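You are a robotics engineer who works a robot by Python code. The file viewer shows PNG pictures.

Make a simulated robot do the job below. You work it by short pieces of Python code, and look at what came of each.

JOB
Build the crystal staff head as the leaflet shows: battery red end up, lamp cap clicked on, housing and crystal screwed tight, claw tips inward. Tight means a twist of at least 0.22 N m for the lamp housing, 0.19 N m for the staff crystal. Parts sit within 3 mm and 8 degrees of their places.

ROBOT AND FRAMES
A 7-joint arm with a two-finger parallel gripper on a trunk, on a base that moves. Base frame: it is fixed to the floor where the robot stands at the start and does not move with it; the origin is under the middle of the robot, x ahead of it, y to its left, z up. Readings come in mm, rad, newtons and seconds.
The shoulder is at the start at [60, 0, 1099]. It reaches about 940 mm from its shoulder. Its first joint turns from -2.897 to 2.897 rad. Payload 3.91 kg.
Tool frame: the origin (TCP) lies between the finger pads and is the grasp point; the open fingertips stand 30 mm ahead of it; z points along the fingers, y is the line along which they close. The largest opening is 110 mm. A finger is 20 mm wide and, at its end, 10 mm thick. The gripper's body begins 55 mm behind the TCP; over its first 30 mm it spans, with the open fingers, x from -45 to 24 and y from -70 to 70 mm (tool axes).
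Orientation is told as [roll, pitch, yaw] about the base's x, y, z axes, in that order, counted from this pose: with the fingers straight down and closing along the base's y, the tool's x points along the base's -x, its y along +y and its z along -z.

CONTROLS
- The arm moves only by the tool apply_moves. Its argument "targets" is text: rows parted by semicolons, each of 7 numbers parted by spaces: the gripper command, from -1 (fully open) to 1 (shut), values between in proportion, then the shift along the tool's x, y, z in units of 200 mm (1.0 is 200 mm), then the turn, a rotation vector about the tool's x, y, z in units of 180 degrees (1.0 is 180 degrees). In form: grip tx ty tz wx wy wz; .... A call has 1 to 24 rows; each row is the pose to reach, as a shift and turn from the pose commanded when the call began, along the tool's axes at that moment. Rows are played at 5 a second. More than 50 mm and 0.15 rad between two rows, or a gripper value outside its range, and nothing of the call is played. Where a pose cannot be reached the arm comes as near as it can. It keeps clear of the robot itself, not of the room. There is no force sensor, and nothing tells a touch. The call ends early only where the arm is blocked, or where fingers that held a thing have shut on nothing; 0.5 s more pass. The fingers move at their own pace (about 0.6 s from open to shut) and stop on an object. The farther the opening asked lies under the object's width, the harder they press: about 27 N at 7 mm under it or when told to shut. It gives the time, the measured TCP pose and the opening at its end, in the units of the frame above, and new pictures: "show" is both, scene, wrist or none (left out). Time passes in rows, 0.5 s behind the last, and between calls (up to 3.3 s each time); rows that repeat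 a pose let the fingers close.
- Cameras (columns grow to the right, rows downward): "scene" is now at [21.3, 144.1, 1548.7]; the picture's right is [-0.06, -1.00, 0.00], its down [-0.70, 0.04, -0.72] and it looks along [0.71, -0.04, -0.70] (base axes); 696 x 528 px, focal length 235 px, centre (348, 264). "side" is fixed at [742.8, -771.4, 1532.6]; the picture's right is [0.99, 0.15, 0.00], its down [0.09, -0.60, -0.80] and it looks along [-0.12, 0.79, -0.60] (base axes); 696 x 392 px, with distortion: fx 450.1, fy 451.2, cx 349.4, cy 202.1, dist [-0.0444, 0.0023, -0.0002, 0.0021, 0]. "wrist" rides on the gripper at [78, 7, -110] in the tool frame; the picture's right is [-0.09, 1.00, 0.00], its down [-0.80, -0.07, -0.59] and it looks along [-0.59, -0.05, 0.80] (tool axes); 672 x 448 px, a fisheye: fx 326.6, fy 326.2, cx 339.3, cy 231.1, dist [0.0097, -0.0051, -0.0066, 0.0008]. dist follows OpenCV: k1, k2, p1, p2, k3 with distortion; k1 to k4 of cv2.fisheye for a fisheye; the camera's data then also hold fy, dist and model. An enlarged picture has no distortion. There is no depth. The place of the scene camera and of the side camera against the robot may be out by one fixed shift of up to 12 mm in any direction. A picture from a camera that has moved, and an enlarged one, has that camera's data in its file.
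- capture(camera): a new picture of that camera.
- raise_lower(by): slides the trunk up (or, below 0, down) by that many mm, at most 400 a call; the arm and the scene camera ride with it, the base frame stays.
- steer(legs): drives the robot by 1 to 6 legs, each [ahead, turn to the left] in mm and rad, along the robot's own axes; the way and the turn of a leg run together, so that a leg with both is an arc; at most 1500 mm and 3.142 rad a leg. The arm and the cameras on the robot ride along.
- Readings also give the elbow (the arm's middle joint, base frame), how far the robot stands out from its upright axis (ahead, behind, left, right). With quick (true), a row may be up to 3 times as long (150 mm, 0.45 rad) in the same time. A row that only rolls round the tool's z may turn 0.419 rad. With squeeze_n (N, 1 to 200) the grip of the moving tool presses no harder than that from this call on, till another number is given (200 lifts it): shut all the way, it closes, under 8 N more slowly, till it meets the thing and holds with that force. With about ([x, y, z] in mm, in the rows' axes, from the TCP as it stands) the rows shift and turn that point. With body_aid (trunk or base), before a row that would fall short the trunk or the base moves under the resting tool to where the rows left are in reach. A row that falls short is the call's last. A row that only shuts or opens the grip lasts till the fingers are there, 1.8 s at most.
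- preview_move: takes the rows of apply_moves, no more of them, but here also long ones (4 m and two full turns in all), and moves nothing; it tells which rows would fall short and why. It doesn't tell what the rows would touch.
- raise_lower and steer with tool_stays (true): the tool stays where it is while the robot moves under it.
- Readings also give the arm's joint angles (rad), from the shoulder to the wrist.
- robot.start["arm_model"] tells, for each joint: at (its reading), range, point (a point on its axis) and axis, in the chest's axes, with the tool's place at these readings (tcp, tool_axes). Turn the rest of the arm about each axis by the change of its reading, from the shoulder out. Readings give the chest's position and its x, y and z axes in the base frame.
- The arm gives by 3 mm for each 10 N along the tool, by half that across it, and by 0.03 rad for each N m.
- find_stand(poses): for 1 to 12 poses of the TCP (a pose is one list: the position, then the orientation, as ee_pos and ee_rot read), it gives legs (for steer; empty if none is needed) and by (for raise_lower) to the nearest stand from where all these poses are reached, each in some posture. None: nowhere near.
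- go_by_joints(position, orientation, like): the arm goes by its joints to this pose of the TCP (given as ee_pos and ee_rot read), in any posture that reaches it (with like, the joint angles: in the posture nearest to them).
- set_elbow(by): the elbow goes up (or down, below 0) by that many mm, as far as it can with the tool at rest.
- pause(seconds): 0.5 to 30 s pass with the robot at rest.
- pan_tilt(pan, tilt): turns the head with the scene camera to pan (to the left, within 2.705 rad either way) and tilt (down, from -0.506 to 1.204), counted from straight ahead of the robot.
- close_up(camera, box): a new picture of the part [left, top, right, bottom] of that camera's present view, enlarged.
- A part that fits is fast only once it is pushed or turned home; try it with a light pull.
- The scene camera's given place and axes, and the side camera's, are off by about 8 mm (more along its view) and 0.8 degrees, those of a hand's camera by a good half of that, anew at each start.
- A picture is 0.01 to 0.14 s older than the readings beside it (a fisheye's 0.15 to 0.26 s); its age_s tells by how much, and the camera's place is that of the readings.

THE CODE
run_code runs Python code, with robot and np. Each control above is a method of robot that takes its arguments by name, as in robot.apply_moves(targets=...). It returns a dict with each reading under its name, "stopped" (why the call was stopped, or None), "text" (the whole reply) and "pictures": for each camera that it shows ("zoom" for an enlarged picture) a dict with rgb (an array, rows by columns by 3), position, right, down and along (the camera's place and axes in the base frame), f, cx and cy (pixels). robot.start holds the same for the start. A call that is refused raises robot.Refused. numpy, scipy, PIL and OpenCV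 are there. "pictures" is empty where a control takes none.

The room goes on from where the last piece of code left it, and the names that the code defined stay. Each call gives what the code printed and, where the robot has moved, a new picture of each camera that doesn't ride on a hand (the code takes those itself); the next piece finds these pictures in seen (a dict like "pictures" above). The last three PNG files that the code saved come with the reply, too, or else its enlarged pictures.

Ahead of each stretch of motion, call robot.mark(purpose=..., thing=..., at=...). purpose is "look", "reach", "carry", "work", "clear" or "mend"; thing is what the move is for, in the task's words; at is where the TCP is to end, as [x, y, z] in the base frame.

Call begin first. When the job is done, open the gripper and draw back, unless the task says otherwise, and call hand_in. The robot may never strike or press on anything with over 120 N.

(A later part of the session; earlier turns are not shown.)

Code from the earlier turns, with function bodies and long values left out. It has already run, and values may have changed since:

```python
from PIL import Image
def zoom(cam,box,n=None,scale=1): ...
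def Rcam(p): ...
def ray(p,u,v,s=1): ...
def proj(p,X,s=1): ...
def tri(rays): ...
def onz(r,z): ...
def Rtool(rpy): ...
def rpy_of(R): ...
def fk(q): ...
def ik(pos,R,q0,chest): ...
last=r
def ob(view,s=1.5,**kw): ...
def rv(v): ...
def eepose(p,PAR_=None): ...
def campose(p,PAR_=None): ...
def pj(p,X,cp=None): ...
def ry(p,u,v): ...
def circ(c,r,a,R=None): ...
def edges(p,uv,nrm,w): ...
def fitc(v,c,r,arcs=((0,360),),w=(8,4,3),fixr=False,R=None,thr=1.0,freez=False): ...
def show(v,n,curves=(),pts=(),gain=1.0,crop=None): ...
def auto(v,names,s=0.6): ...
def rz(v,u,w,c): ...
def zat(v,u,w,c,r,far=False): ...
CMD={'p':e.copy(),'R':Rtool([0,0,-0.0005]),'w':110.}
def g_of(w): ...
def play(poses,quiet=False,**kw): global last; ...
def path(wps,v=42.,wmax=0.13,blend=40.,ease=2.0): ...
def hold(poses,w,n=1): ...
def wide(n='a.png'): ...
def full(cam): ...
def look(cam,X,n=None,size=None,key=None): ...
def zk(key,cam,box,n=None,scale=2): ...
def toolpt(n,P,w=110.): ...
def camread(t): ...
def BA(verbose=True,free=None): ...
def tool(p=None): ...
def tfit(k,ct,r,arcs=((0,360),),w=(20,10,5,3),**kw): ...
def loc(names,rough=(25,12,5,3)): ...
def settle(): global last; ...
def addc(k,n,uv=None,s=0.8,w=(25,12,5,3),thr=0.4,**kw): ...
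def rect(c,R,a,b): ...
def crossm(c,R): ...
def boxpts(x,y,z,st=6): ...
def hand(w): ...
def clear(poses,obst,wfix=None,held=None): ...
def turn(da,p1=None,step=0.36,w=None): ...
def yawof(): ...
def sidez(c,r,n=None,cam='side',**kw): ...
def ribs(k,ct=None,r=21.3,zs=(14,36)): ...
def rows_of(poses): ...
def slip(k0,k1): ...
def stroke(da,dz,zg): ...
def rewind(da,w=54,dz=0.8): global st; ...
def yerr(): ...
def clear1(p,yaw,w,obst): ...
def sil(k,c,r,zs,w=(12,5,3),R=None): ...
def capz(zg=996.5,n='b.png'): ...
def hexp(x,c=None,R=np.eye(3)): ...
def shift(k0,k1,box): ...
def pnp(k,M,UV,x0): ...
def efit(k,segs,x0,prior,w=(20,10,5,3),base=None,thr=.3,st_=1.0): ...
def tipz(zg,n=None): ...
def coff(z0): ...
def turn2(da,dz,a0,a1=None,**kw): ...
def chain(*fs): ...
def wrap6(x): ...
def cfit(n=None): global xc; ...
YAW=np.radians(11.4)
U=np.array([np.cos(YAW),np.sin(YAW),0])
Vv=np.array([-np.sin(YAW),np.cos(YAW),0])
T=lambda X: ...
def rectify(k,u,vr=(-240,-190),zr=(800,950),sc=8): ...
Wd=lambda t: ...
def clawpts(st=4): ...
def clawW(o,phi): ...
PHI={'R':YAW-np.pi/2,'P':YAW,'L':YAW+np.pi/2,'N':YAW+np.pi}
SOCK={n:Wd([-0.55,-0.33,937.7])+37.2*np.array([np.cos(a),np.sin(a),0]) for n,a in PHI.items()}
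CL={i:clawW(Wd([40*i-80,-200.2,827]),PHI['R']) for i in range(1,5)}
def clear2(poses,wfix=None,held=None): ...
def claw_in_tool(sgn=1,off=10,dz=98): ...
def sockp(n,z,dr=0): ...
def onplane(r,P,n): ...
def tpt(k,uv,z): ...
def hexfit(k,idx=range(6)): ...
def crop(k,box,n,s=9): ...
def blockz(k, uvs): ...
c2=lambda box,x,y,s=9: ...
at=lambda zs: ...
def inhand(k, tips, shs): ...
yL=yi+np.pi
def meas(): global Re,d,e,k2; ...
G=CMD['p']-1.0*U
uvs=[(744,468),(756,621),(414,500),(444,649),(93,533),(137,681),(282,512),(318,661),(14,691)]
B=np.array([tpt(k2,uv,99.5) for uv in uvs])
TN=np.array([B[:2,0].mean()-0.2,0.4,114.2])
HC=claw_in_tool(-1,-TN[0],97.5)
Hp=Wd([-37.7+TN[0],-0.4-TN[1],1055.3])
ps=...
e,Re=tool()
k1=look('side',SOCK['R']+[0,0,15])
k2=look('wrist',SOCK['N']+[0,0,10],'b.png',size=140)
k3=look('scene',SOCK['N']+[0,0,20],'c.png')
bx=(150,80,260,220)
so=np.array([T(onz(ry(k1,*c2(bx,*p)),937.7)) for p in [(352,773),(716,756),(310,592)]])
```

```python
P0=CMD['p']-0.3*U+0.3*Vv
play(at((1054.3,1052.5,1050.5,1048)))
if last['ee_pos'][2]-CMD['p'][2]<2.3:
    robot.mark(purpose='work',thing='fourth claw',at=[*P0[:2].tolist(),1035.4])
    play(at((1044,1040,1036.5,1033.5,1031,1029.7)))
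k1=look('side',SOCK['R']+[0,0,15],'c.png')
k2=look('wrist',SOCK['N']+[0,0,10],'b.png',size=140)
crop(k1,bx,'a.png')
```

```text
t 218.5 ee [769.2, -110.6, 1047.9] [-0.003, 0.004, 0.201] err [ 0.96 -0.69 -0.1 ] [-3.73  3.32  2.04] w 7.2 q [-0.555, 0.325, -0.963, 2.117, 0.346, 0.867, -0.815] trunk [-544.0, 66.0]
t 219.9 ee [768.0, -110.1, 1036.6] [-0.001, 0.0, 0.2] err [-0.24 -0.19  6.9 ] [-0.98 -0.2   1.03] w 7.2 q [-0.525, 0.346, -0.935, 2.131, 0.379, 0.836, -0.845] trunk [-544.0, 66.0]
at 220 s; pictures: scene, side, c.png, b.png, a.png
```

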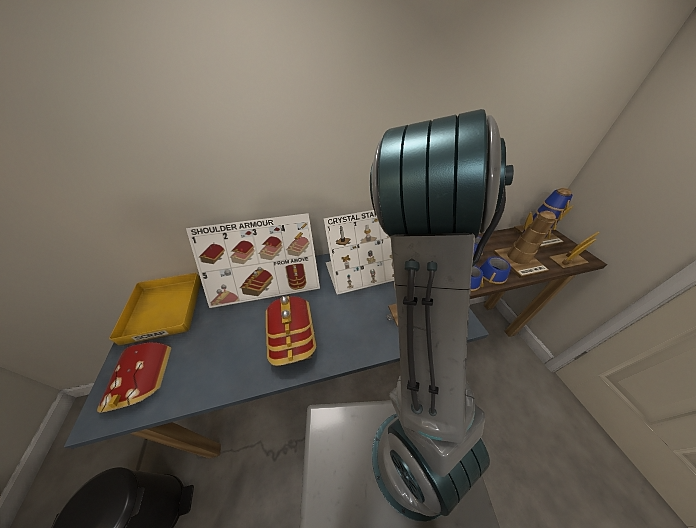

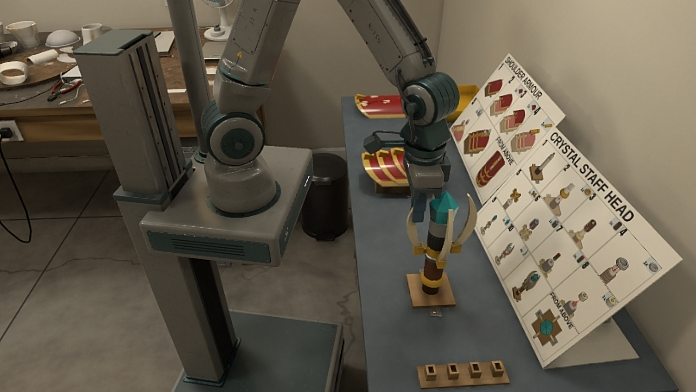

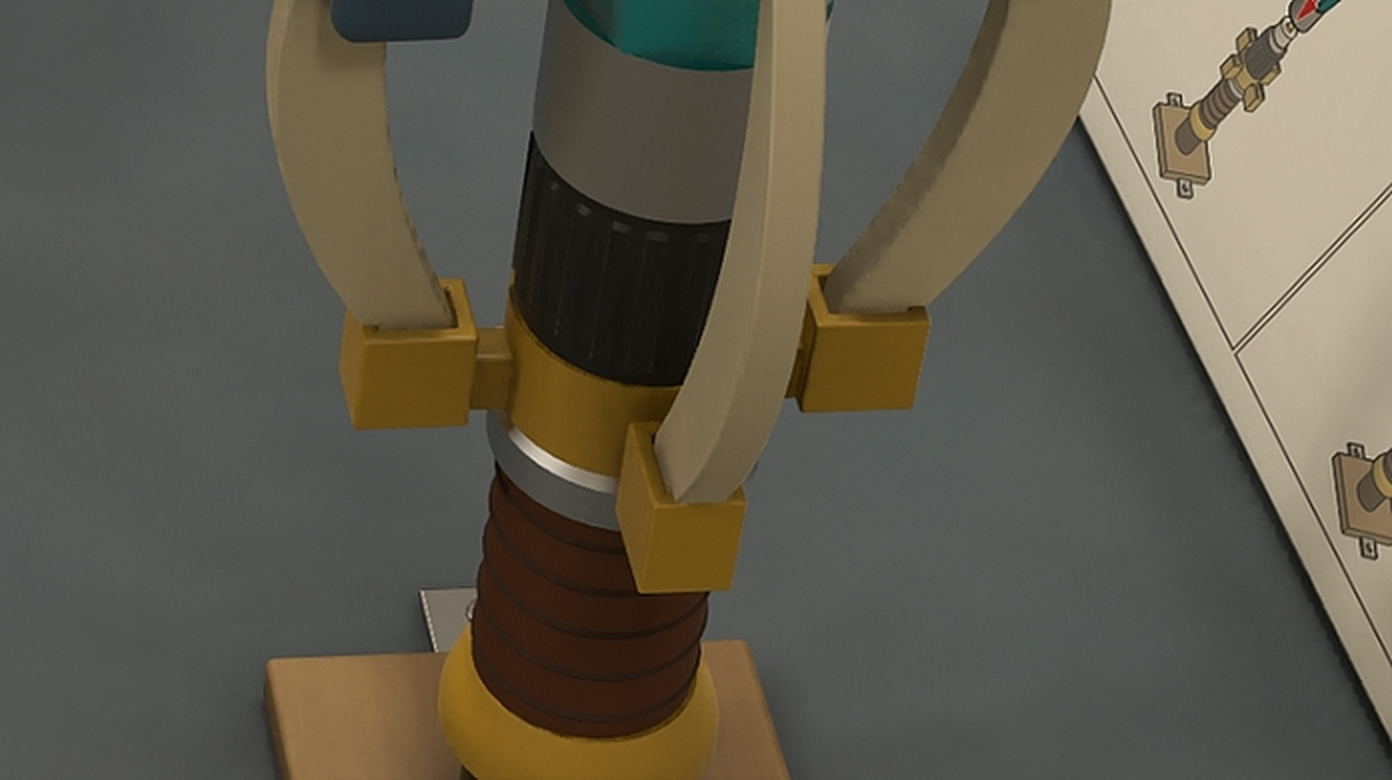

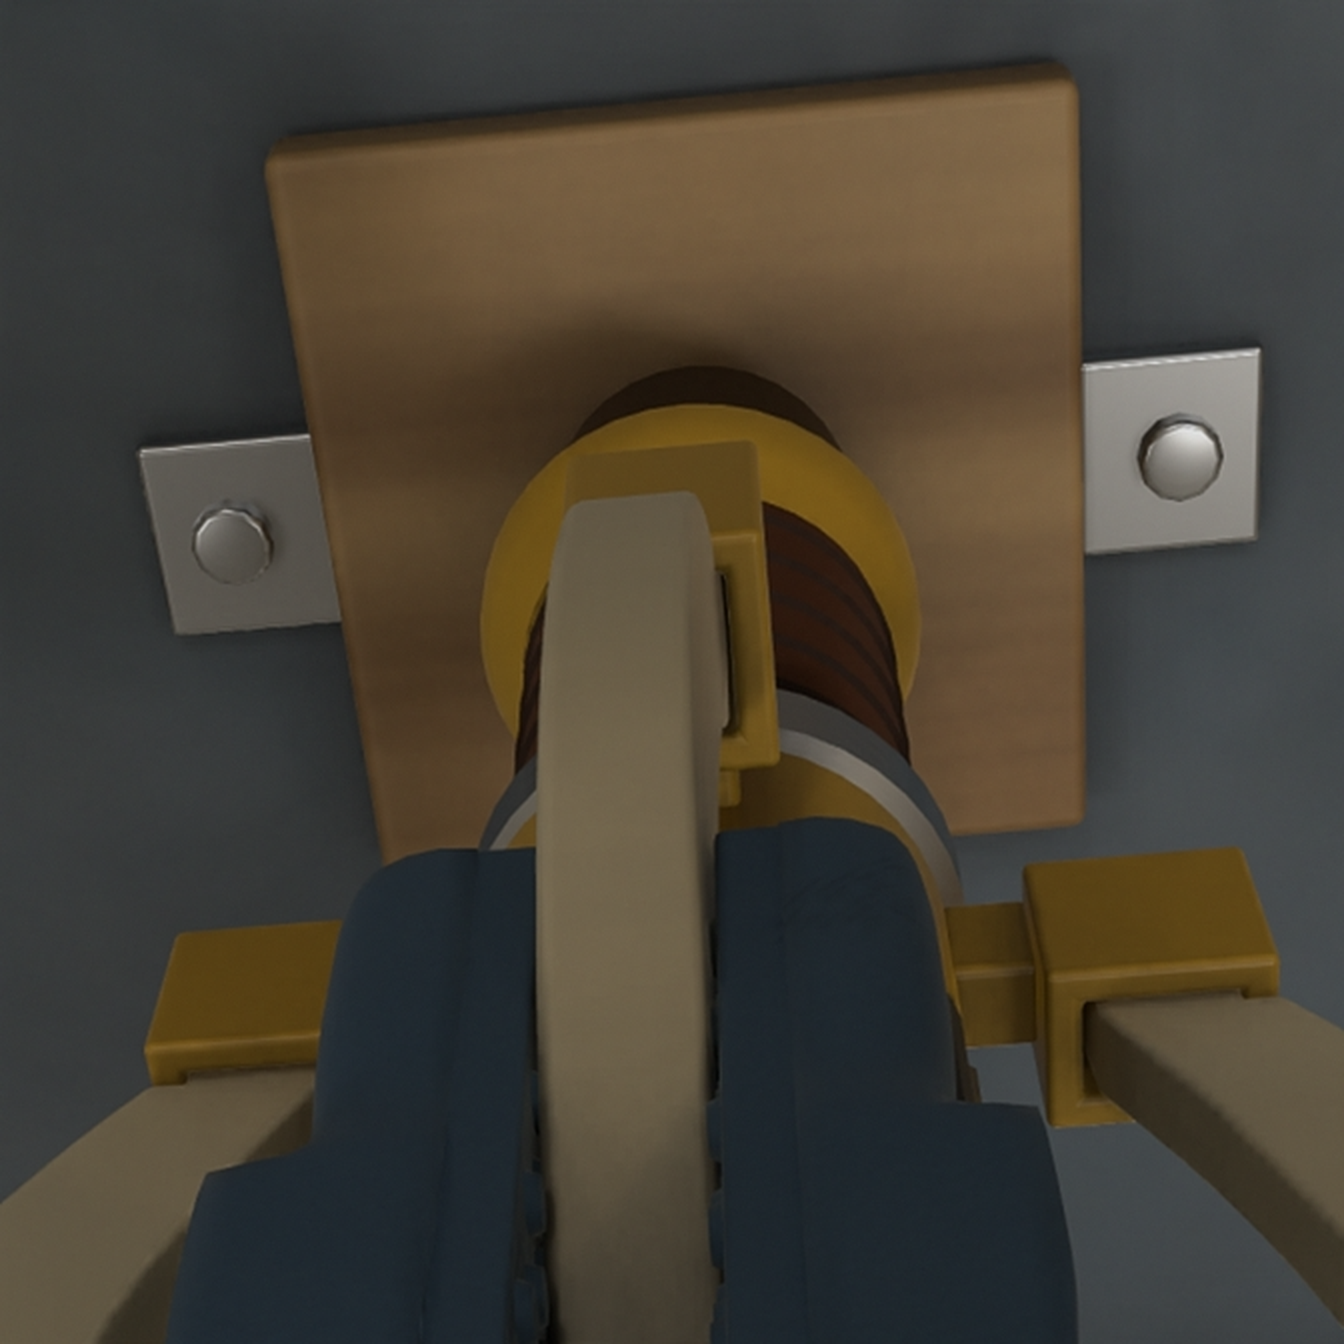

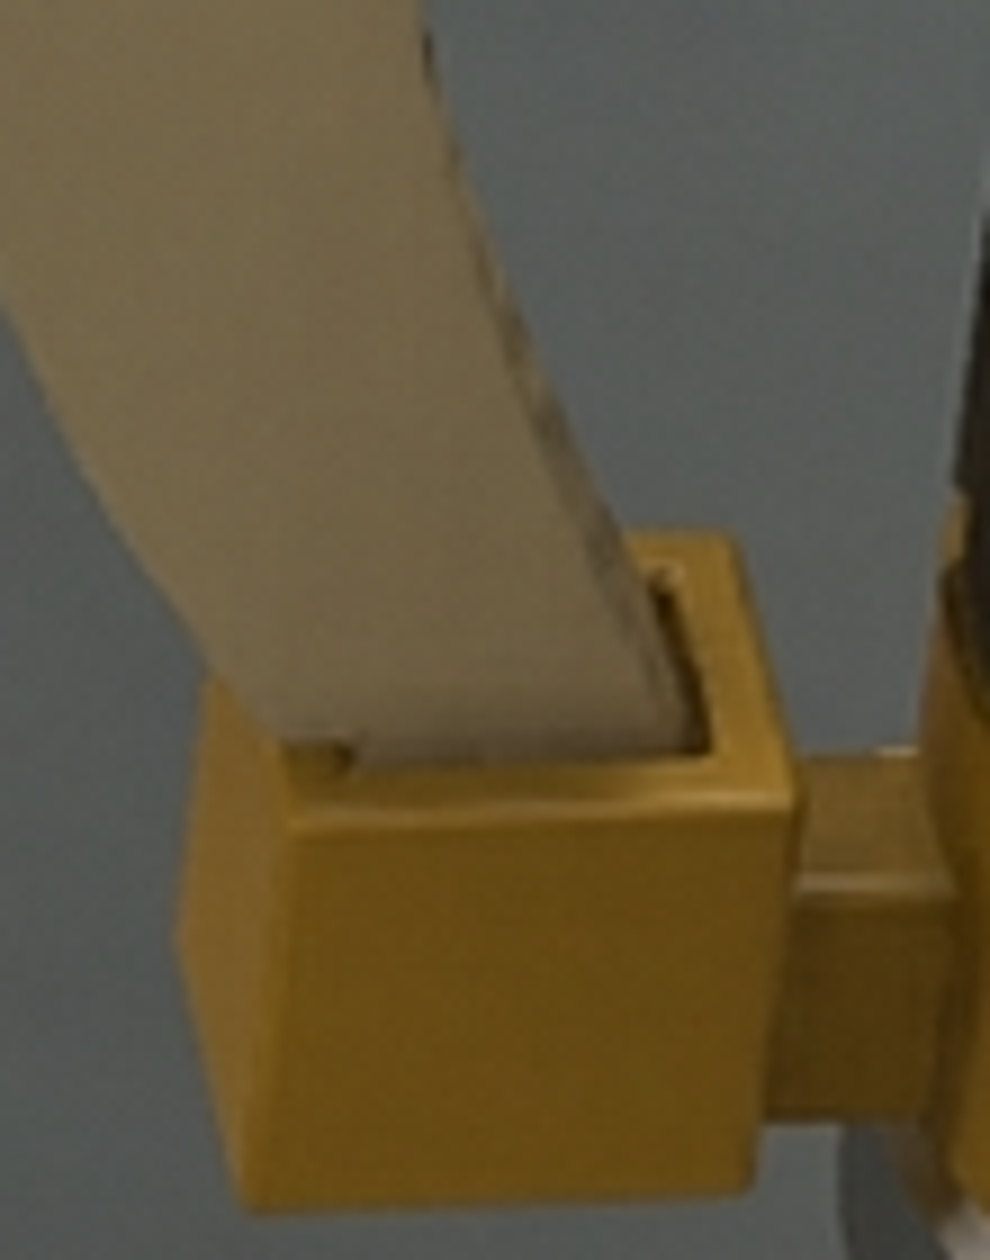

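```python
CL['N']=clawW(SOCK['N'],PHI['N'])
rel=hold(at((1033,1035.5)),22)
sv=dict(CMD); CMD.update(p=rel[-1][0],w=22)
F=Wd([-140,-45,1165])
ps=path([(CMD['p']-35*U+[0,0,62],None,22),(F,None,110)],v=30,blend=25,ease=3)
b=clear2(ps); CMD.update(sv); assert min(b.values())>5.5
pv=robot.preview_move(targets=rows_of(rel+ps))['text']; print(pv); assert 'every row' in pv
robot.mark(purpose='clear',thing='fourth claw',at=F.tolist())
play(rel); assert last['gripper_width']>19
play(ps)
k1=look('side',Wd([0,0,945]),'a.png',size=240)
wide('b.png')
k3=look('side',Wd([0,0,1000]),'c.png',size=170); print(k1,k3)
```

```text
9 rows; clearances {'cross': 69.9, 'crys': 13.8, 'tip': 26.8, 'leaflet': 276.1}
  claws {'R': 36.0, 'P': 62.1, 'L': 36.0, 'N': 6.8}
every row is in reach
t 220.8 ee [768.4, -109.3, 1035.2] [-0.001, 0.0, 0.2] err [ 0.16  0.61 -0.3 ] [-0.98 -0.2   1.03] w 22.1 q [-0.525, 0.342, -0.935, 2.135, 0.375, 0.834, -0.843] trunk [-544.0, 66.0]
t 223.0 ee [688.8, -172.0, 1165.9] [0.001, 0.002, 0.195] err [ 1.68 -0.34  0.9 ] [ 0.59  2.16 -3.97] w 109.8 q [-0.693, -0.173, -1.096, 2.07, -0.166, 1.159, -0.527] trunk [-544.0, 66.0]
si_241 si_242
at 223 s; pictures: scene, side, a.png, b.png, c.png
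```

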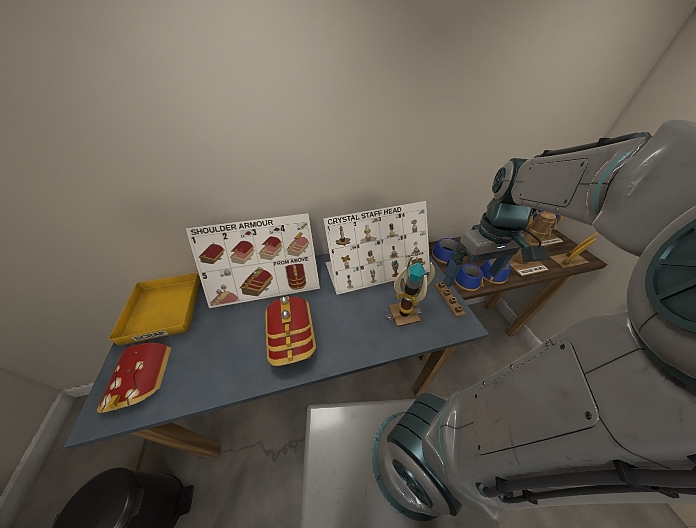

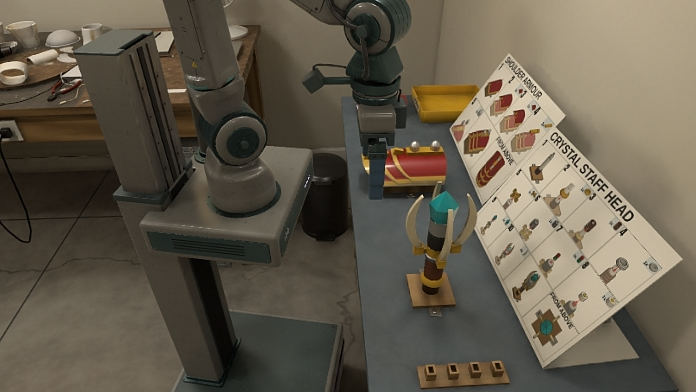

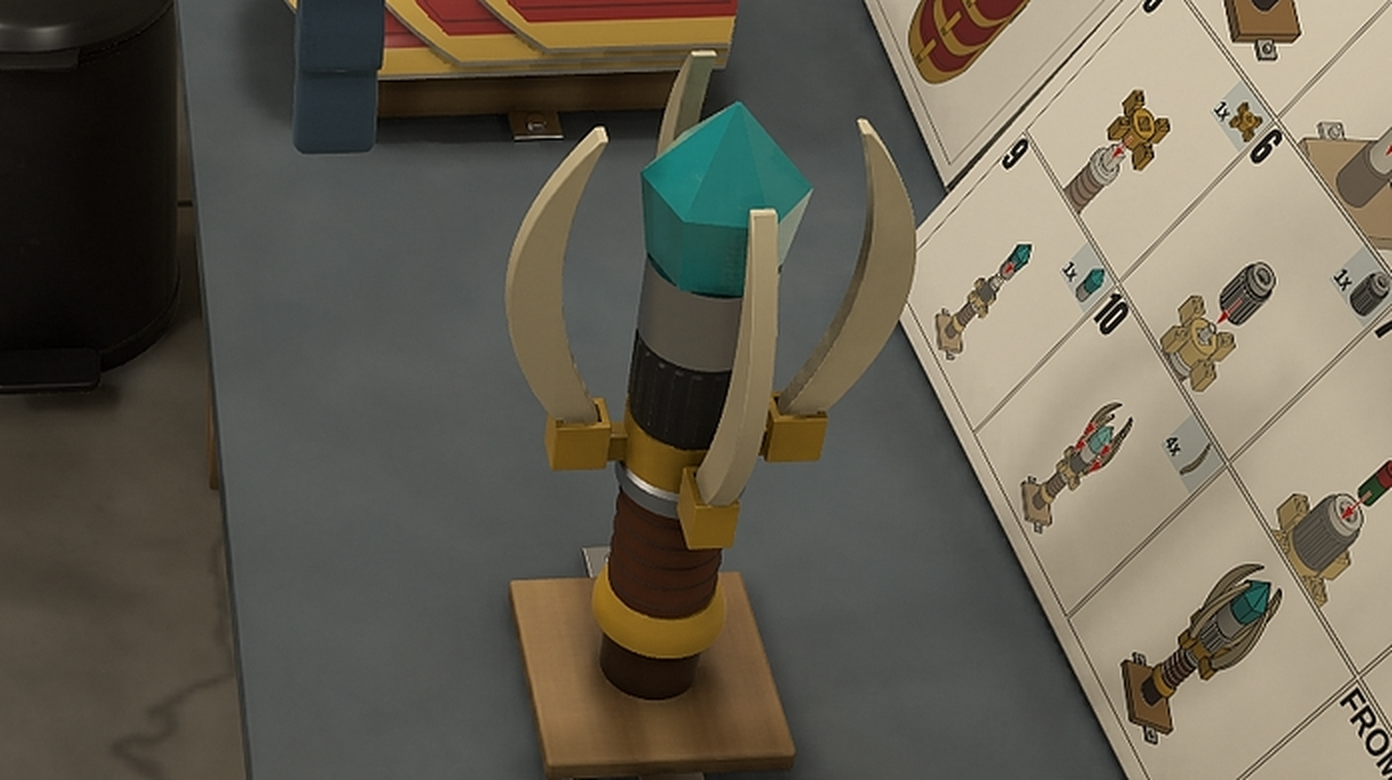

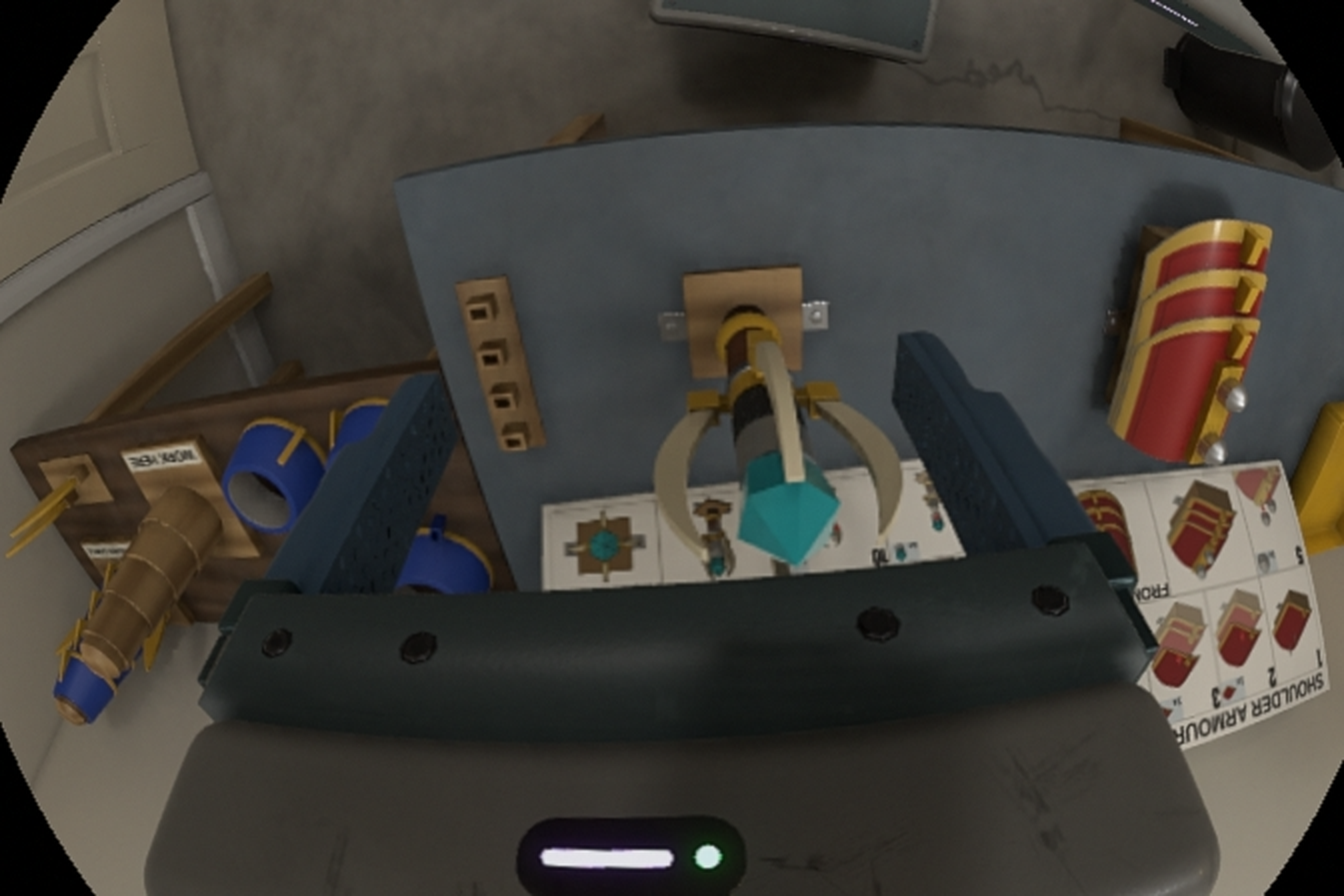

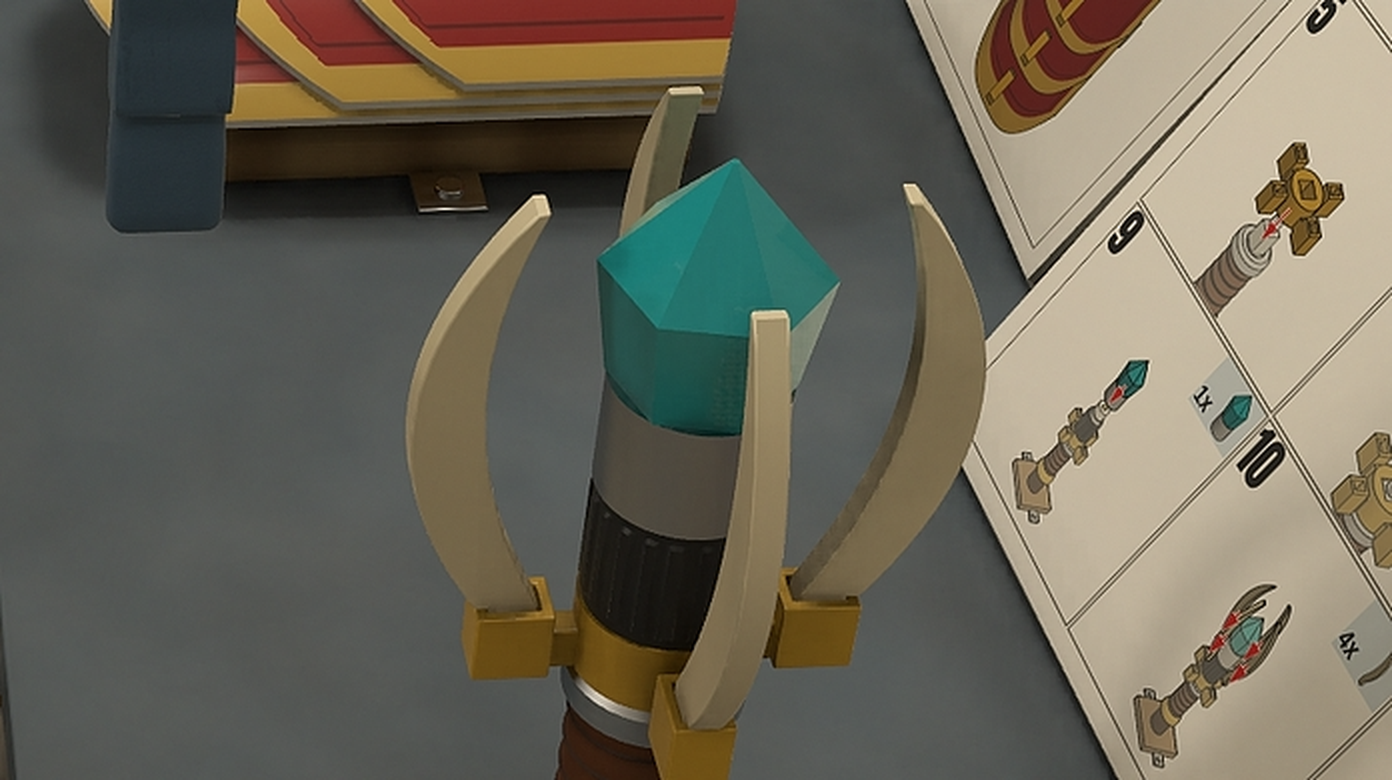

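```python
for n,uv in dict(N=(540,202),P=(913,191),L=(686,89),R=(770,314)).items():
    X=T(onz(ry(k3,*uv),1054.6)); r=np.linalg.norm(X[:2]-[-.55,-.33]); print(n,X,'lean deg',round(np.degrees((r-37.6)/117),2))
print('crystal tip',T(onz(ry(k3,735,160),1065.8)))
k4=look('scene',Wd([0,0,960]),'a.png')
k5=look('wrist',Wd([170,-90,830]),'b.png',size=130)
s0=robot.start['pictures']['side']['rgb']; s1=seen['side']['rgb']
Image.fromarray(np.vstack([s0,s1])).resize((1044,1176),Image.BICUBIC).save('c.png')
```

```text
N [ -41.78    2.04 1054.6 ] lean deg 1.81
P [  41.69    1.63 1054.6 ] lean deg 2.3
L [  -0.22   43.39 1054.6 ] lean deg 3.0
R [  -0.2  -40.  1054.6] lean deg 1.01
crystal tip [  -0.08    0.21 1065.8 ]
at 223 s; pictures: a.png, b.png, c.png
```

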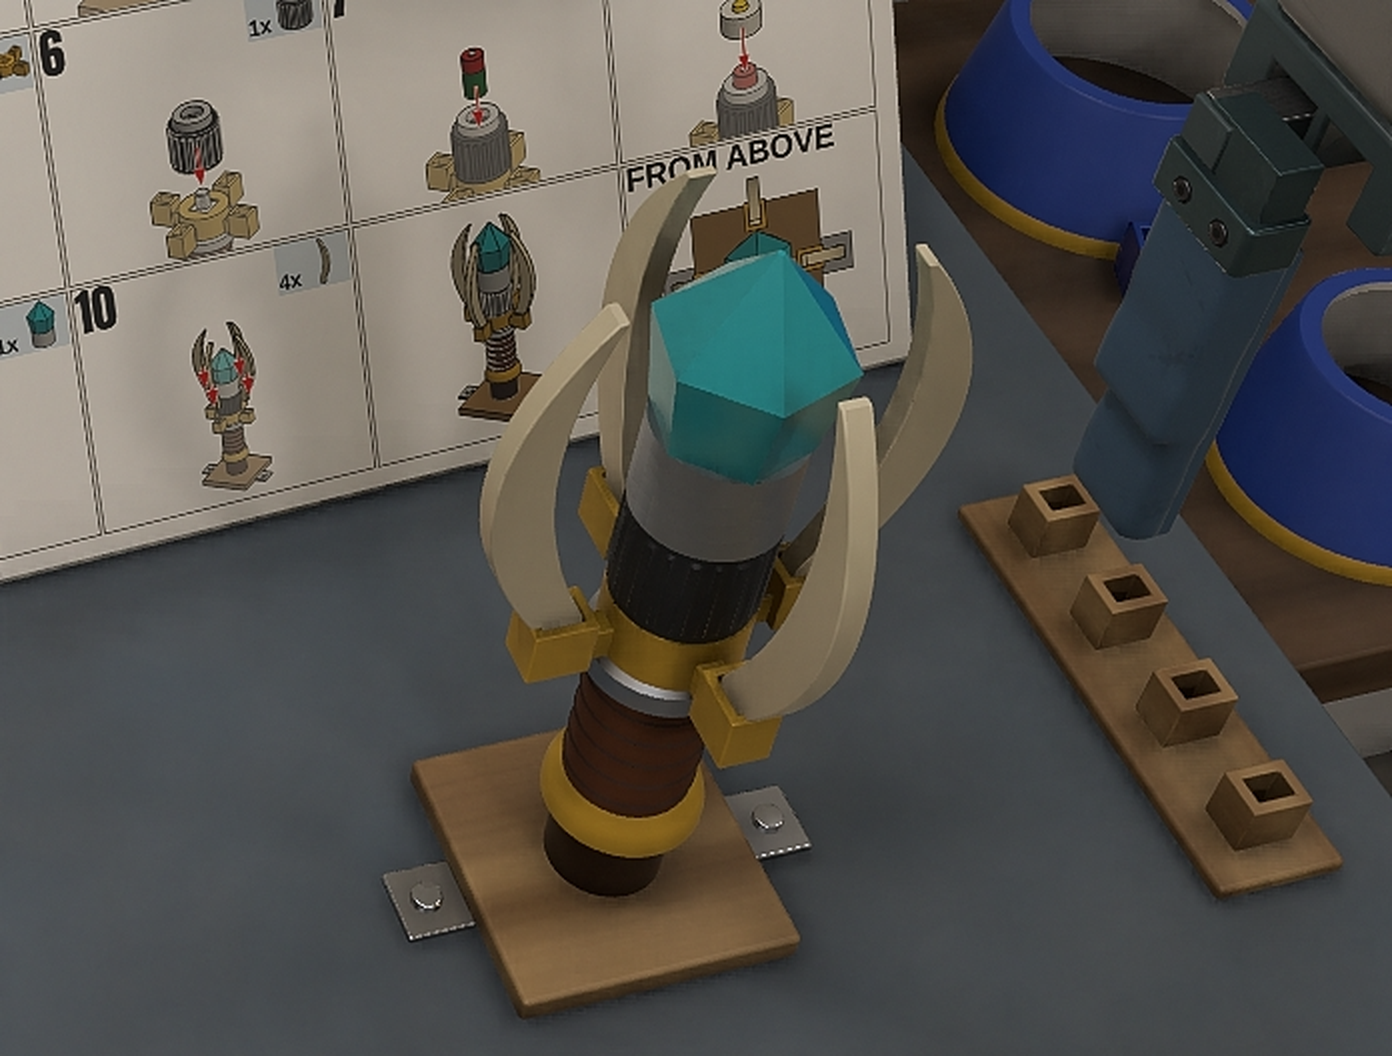

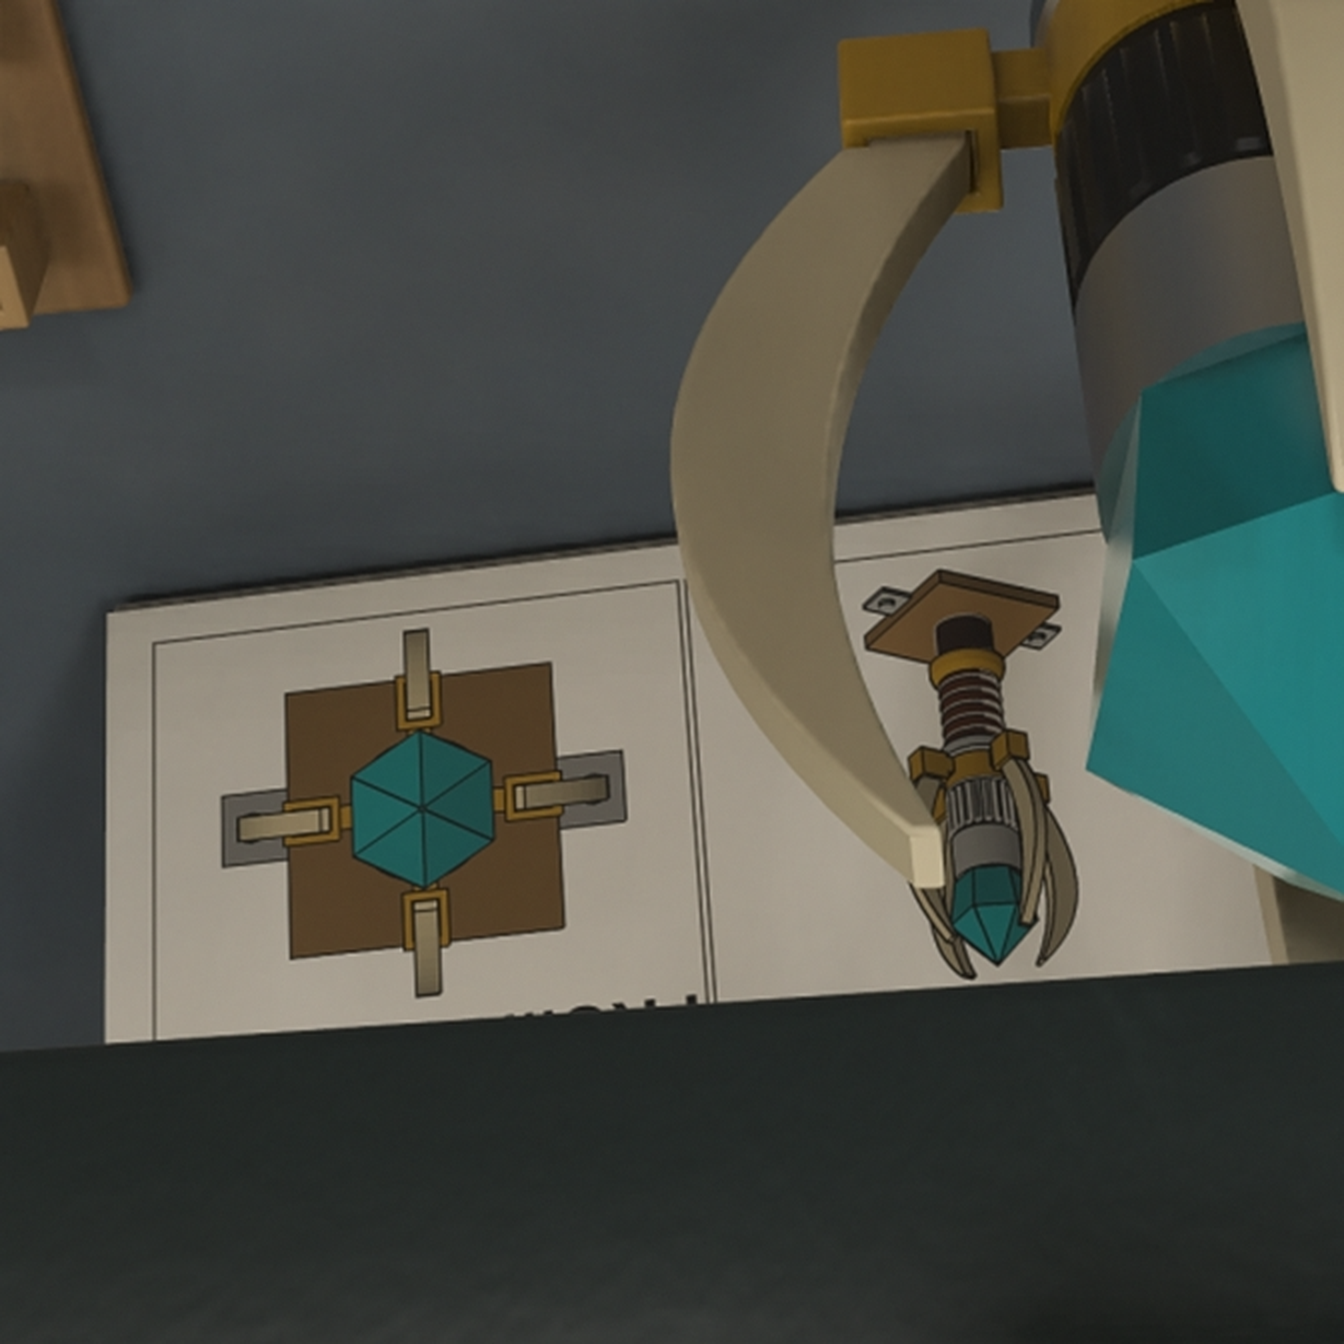

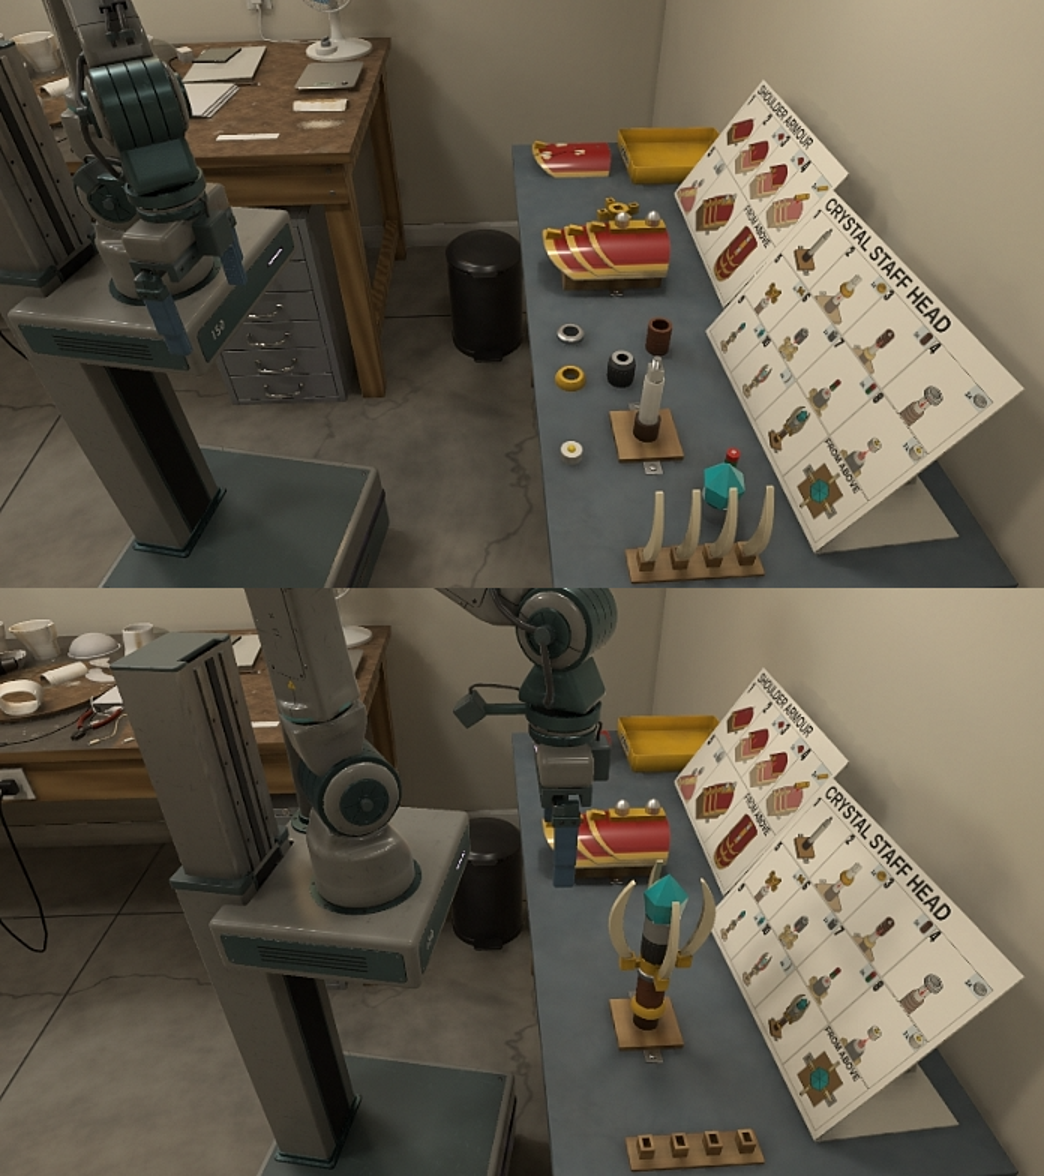

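Request:
hand_in()

```text
Handed in.
```

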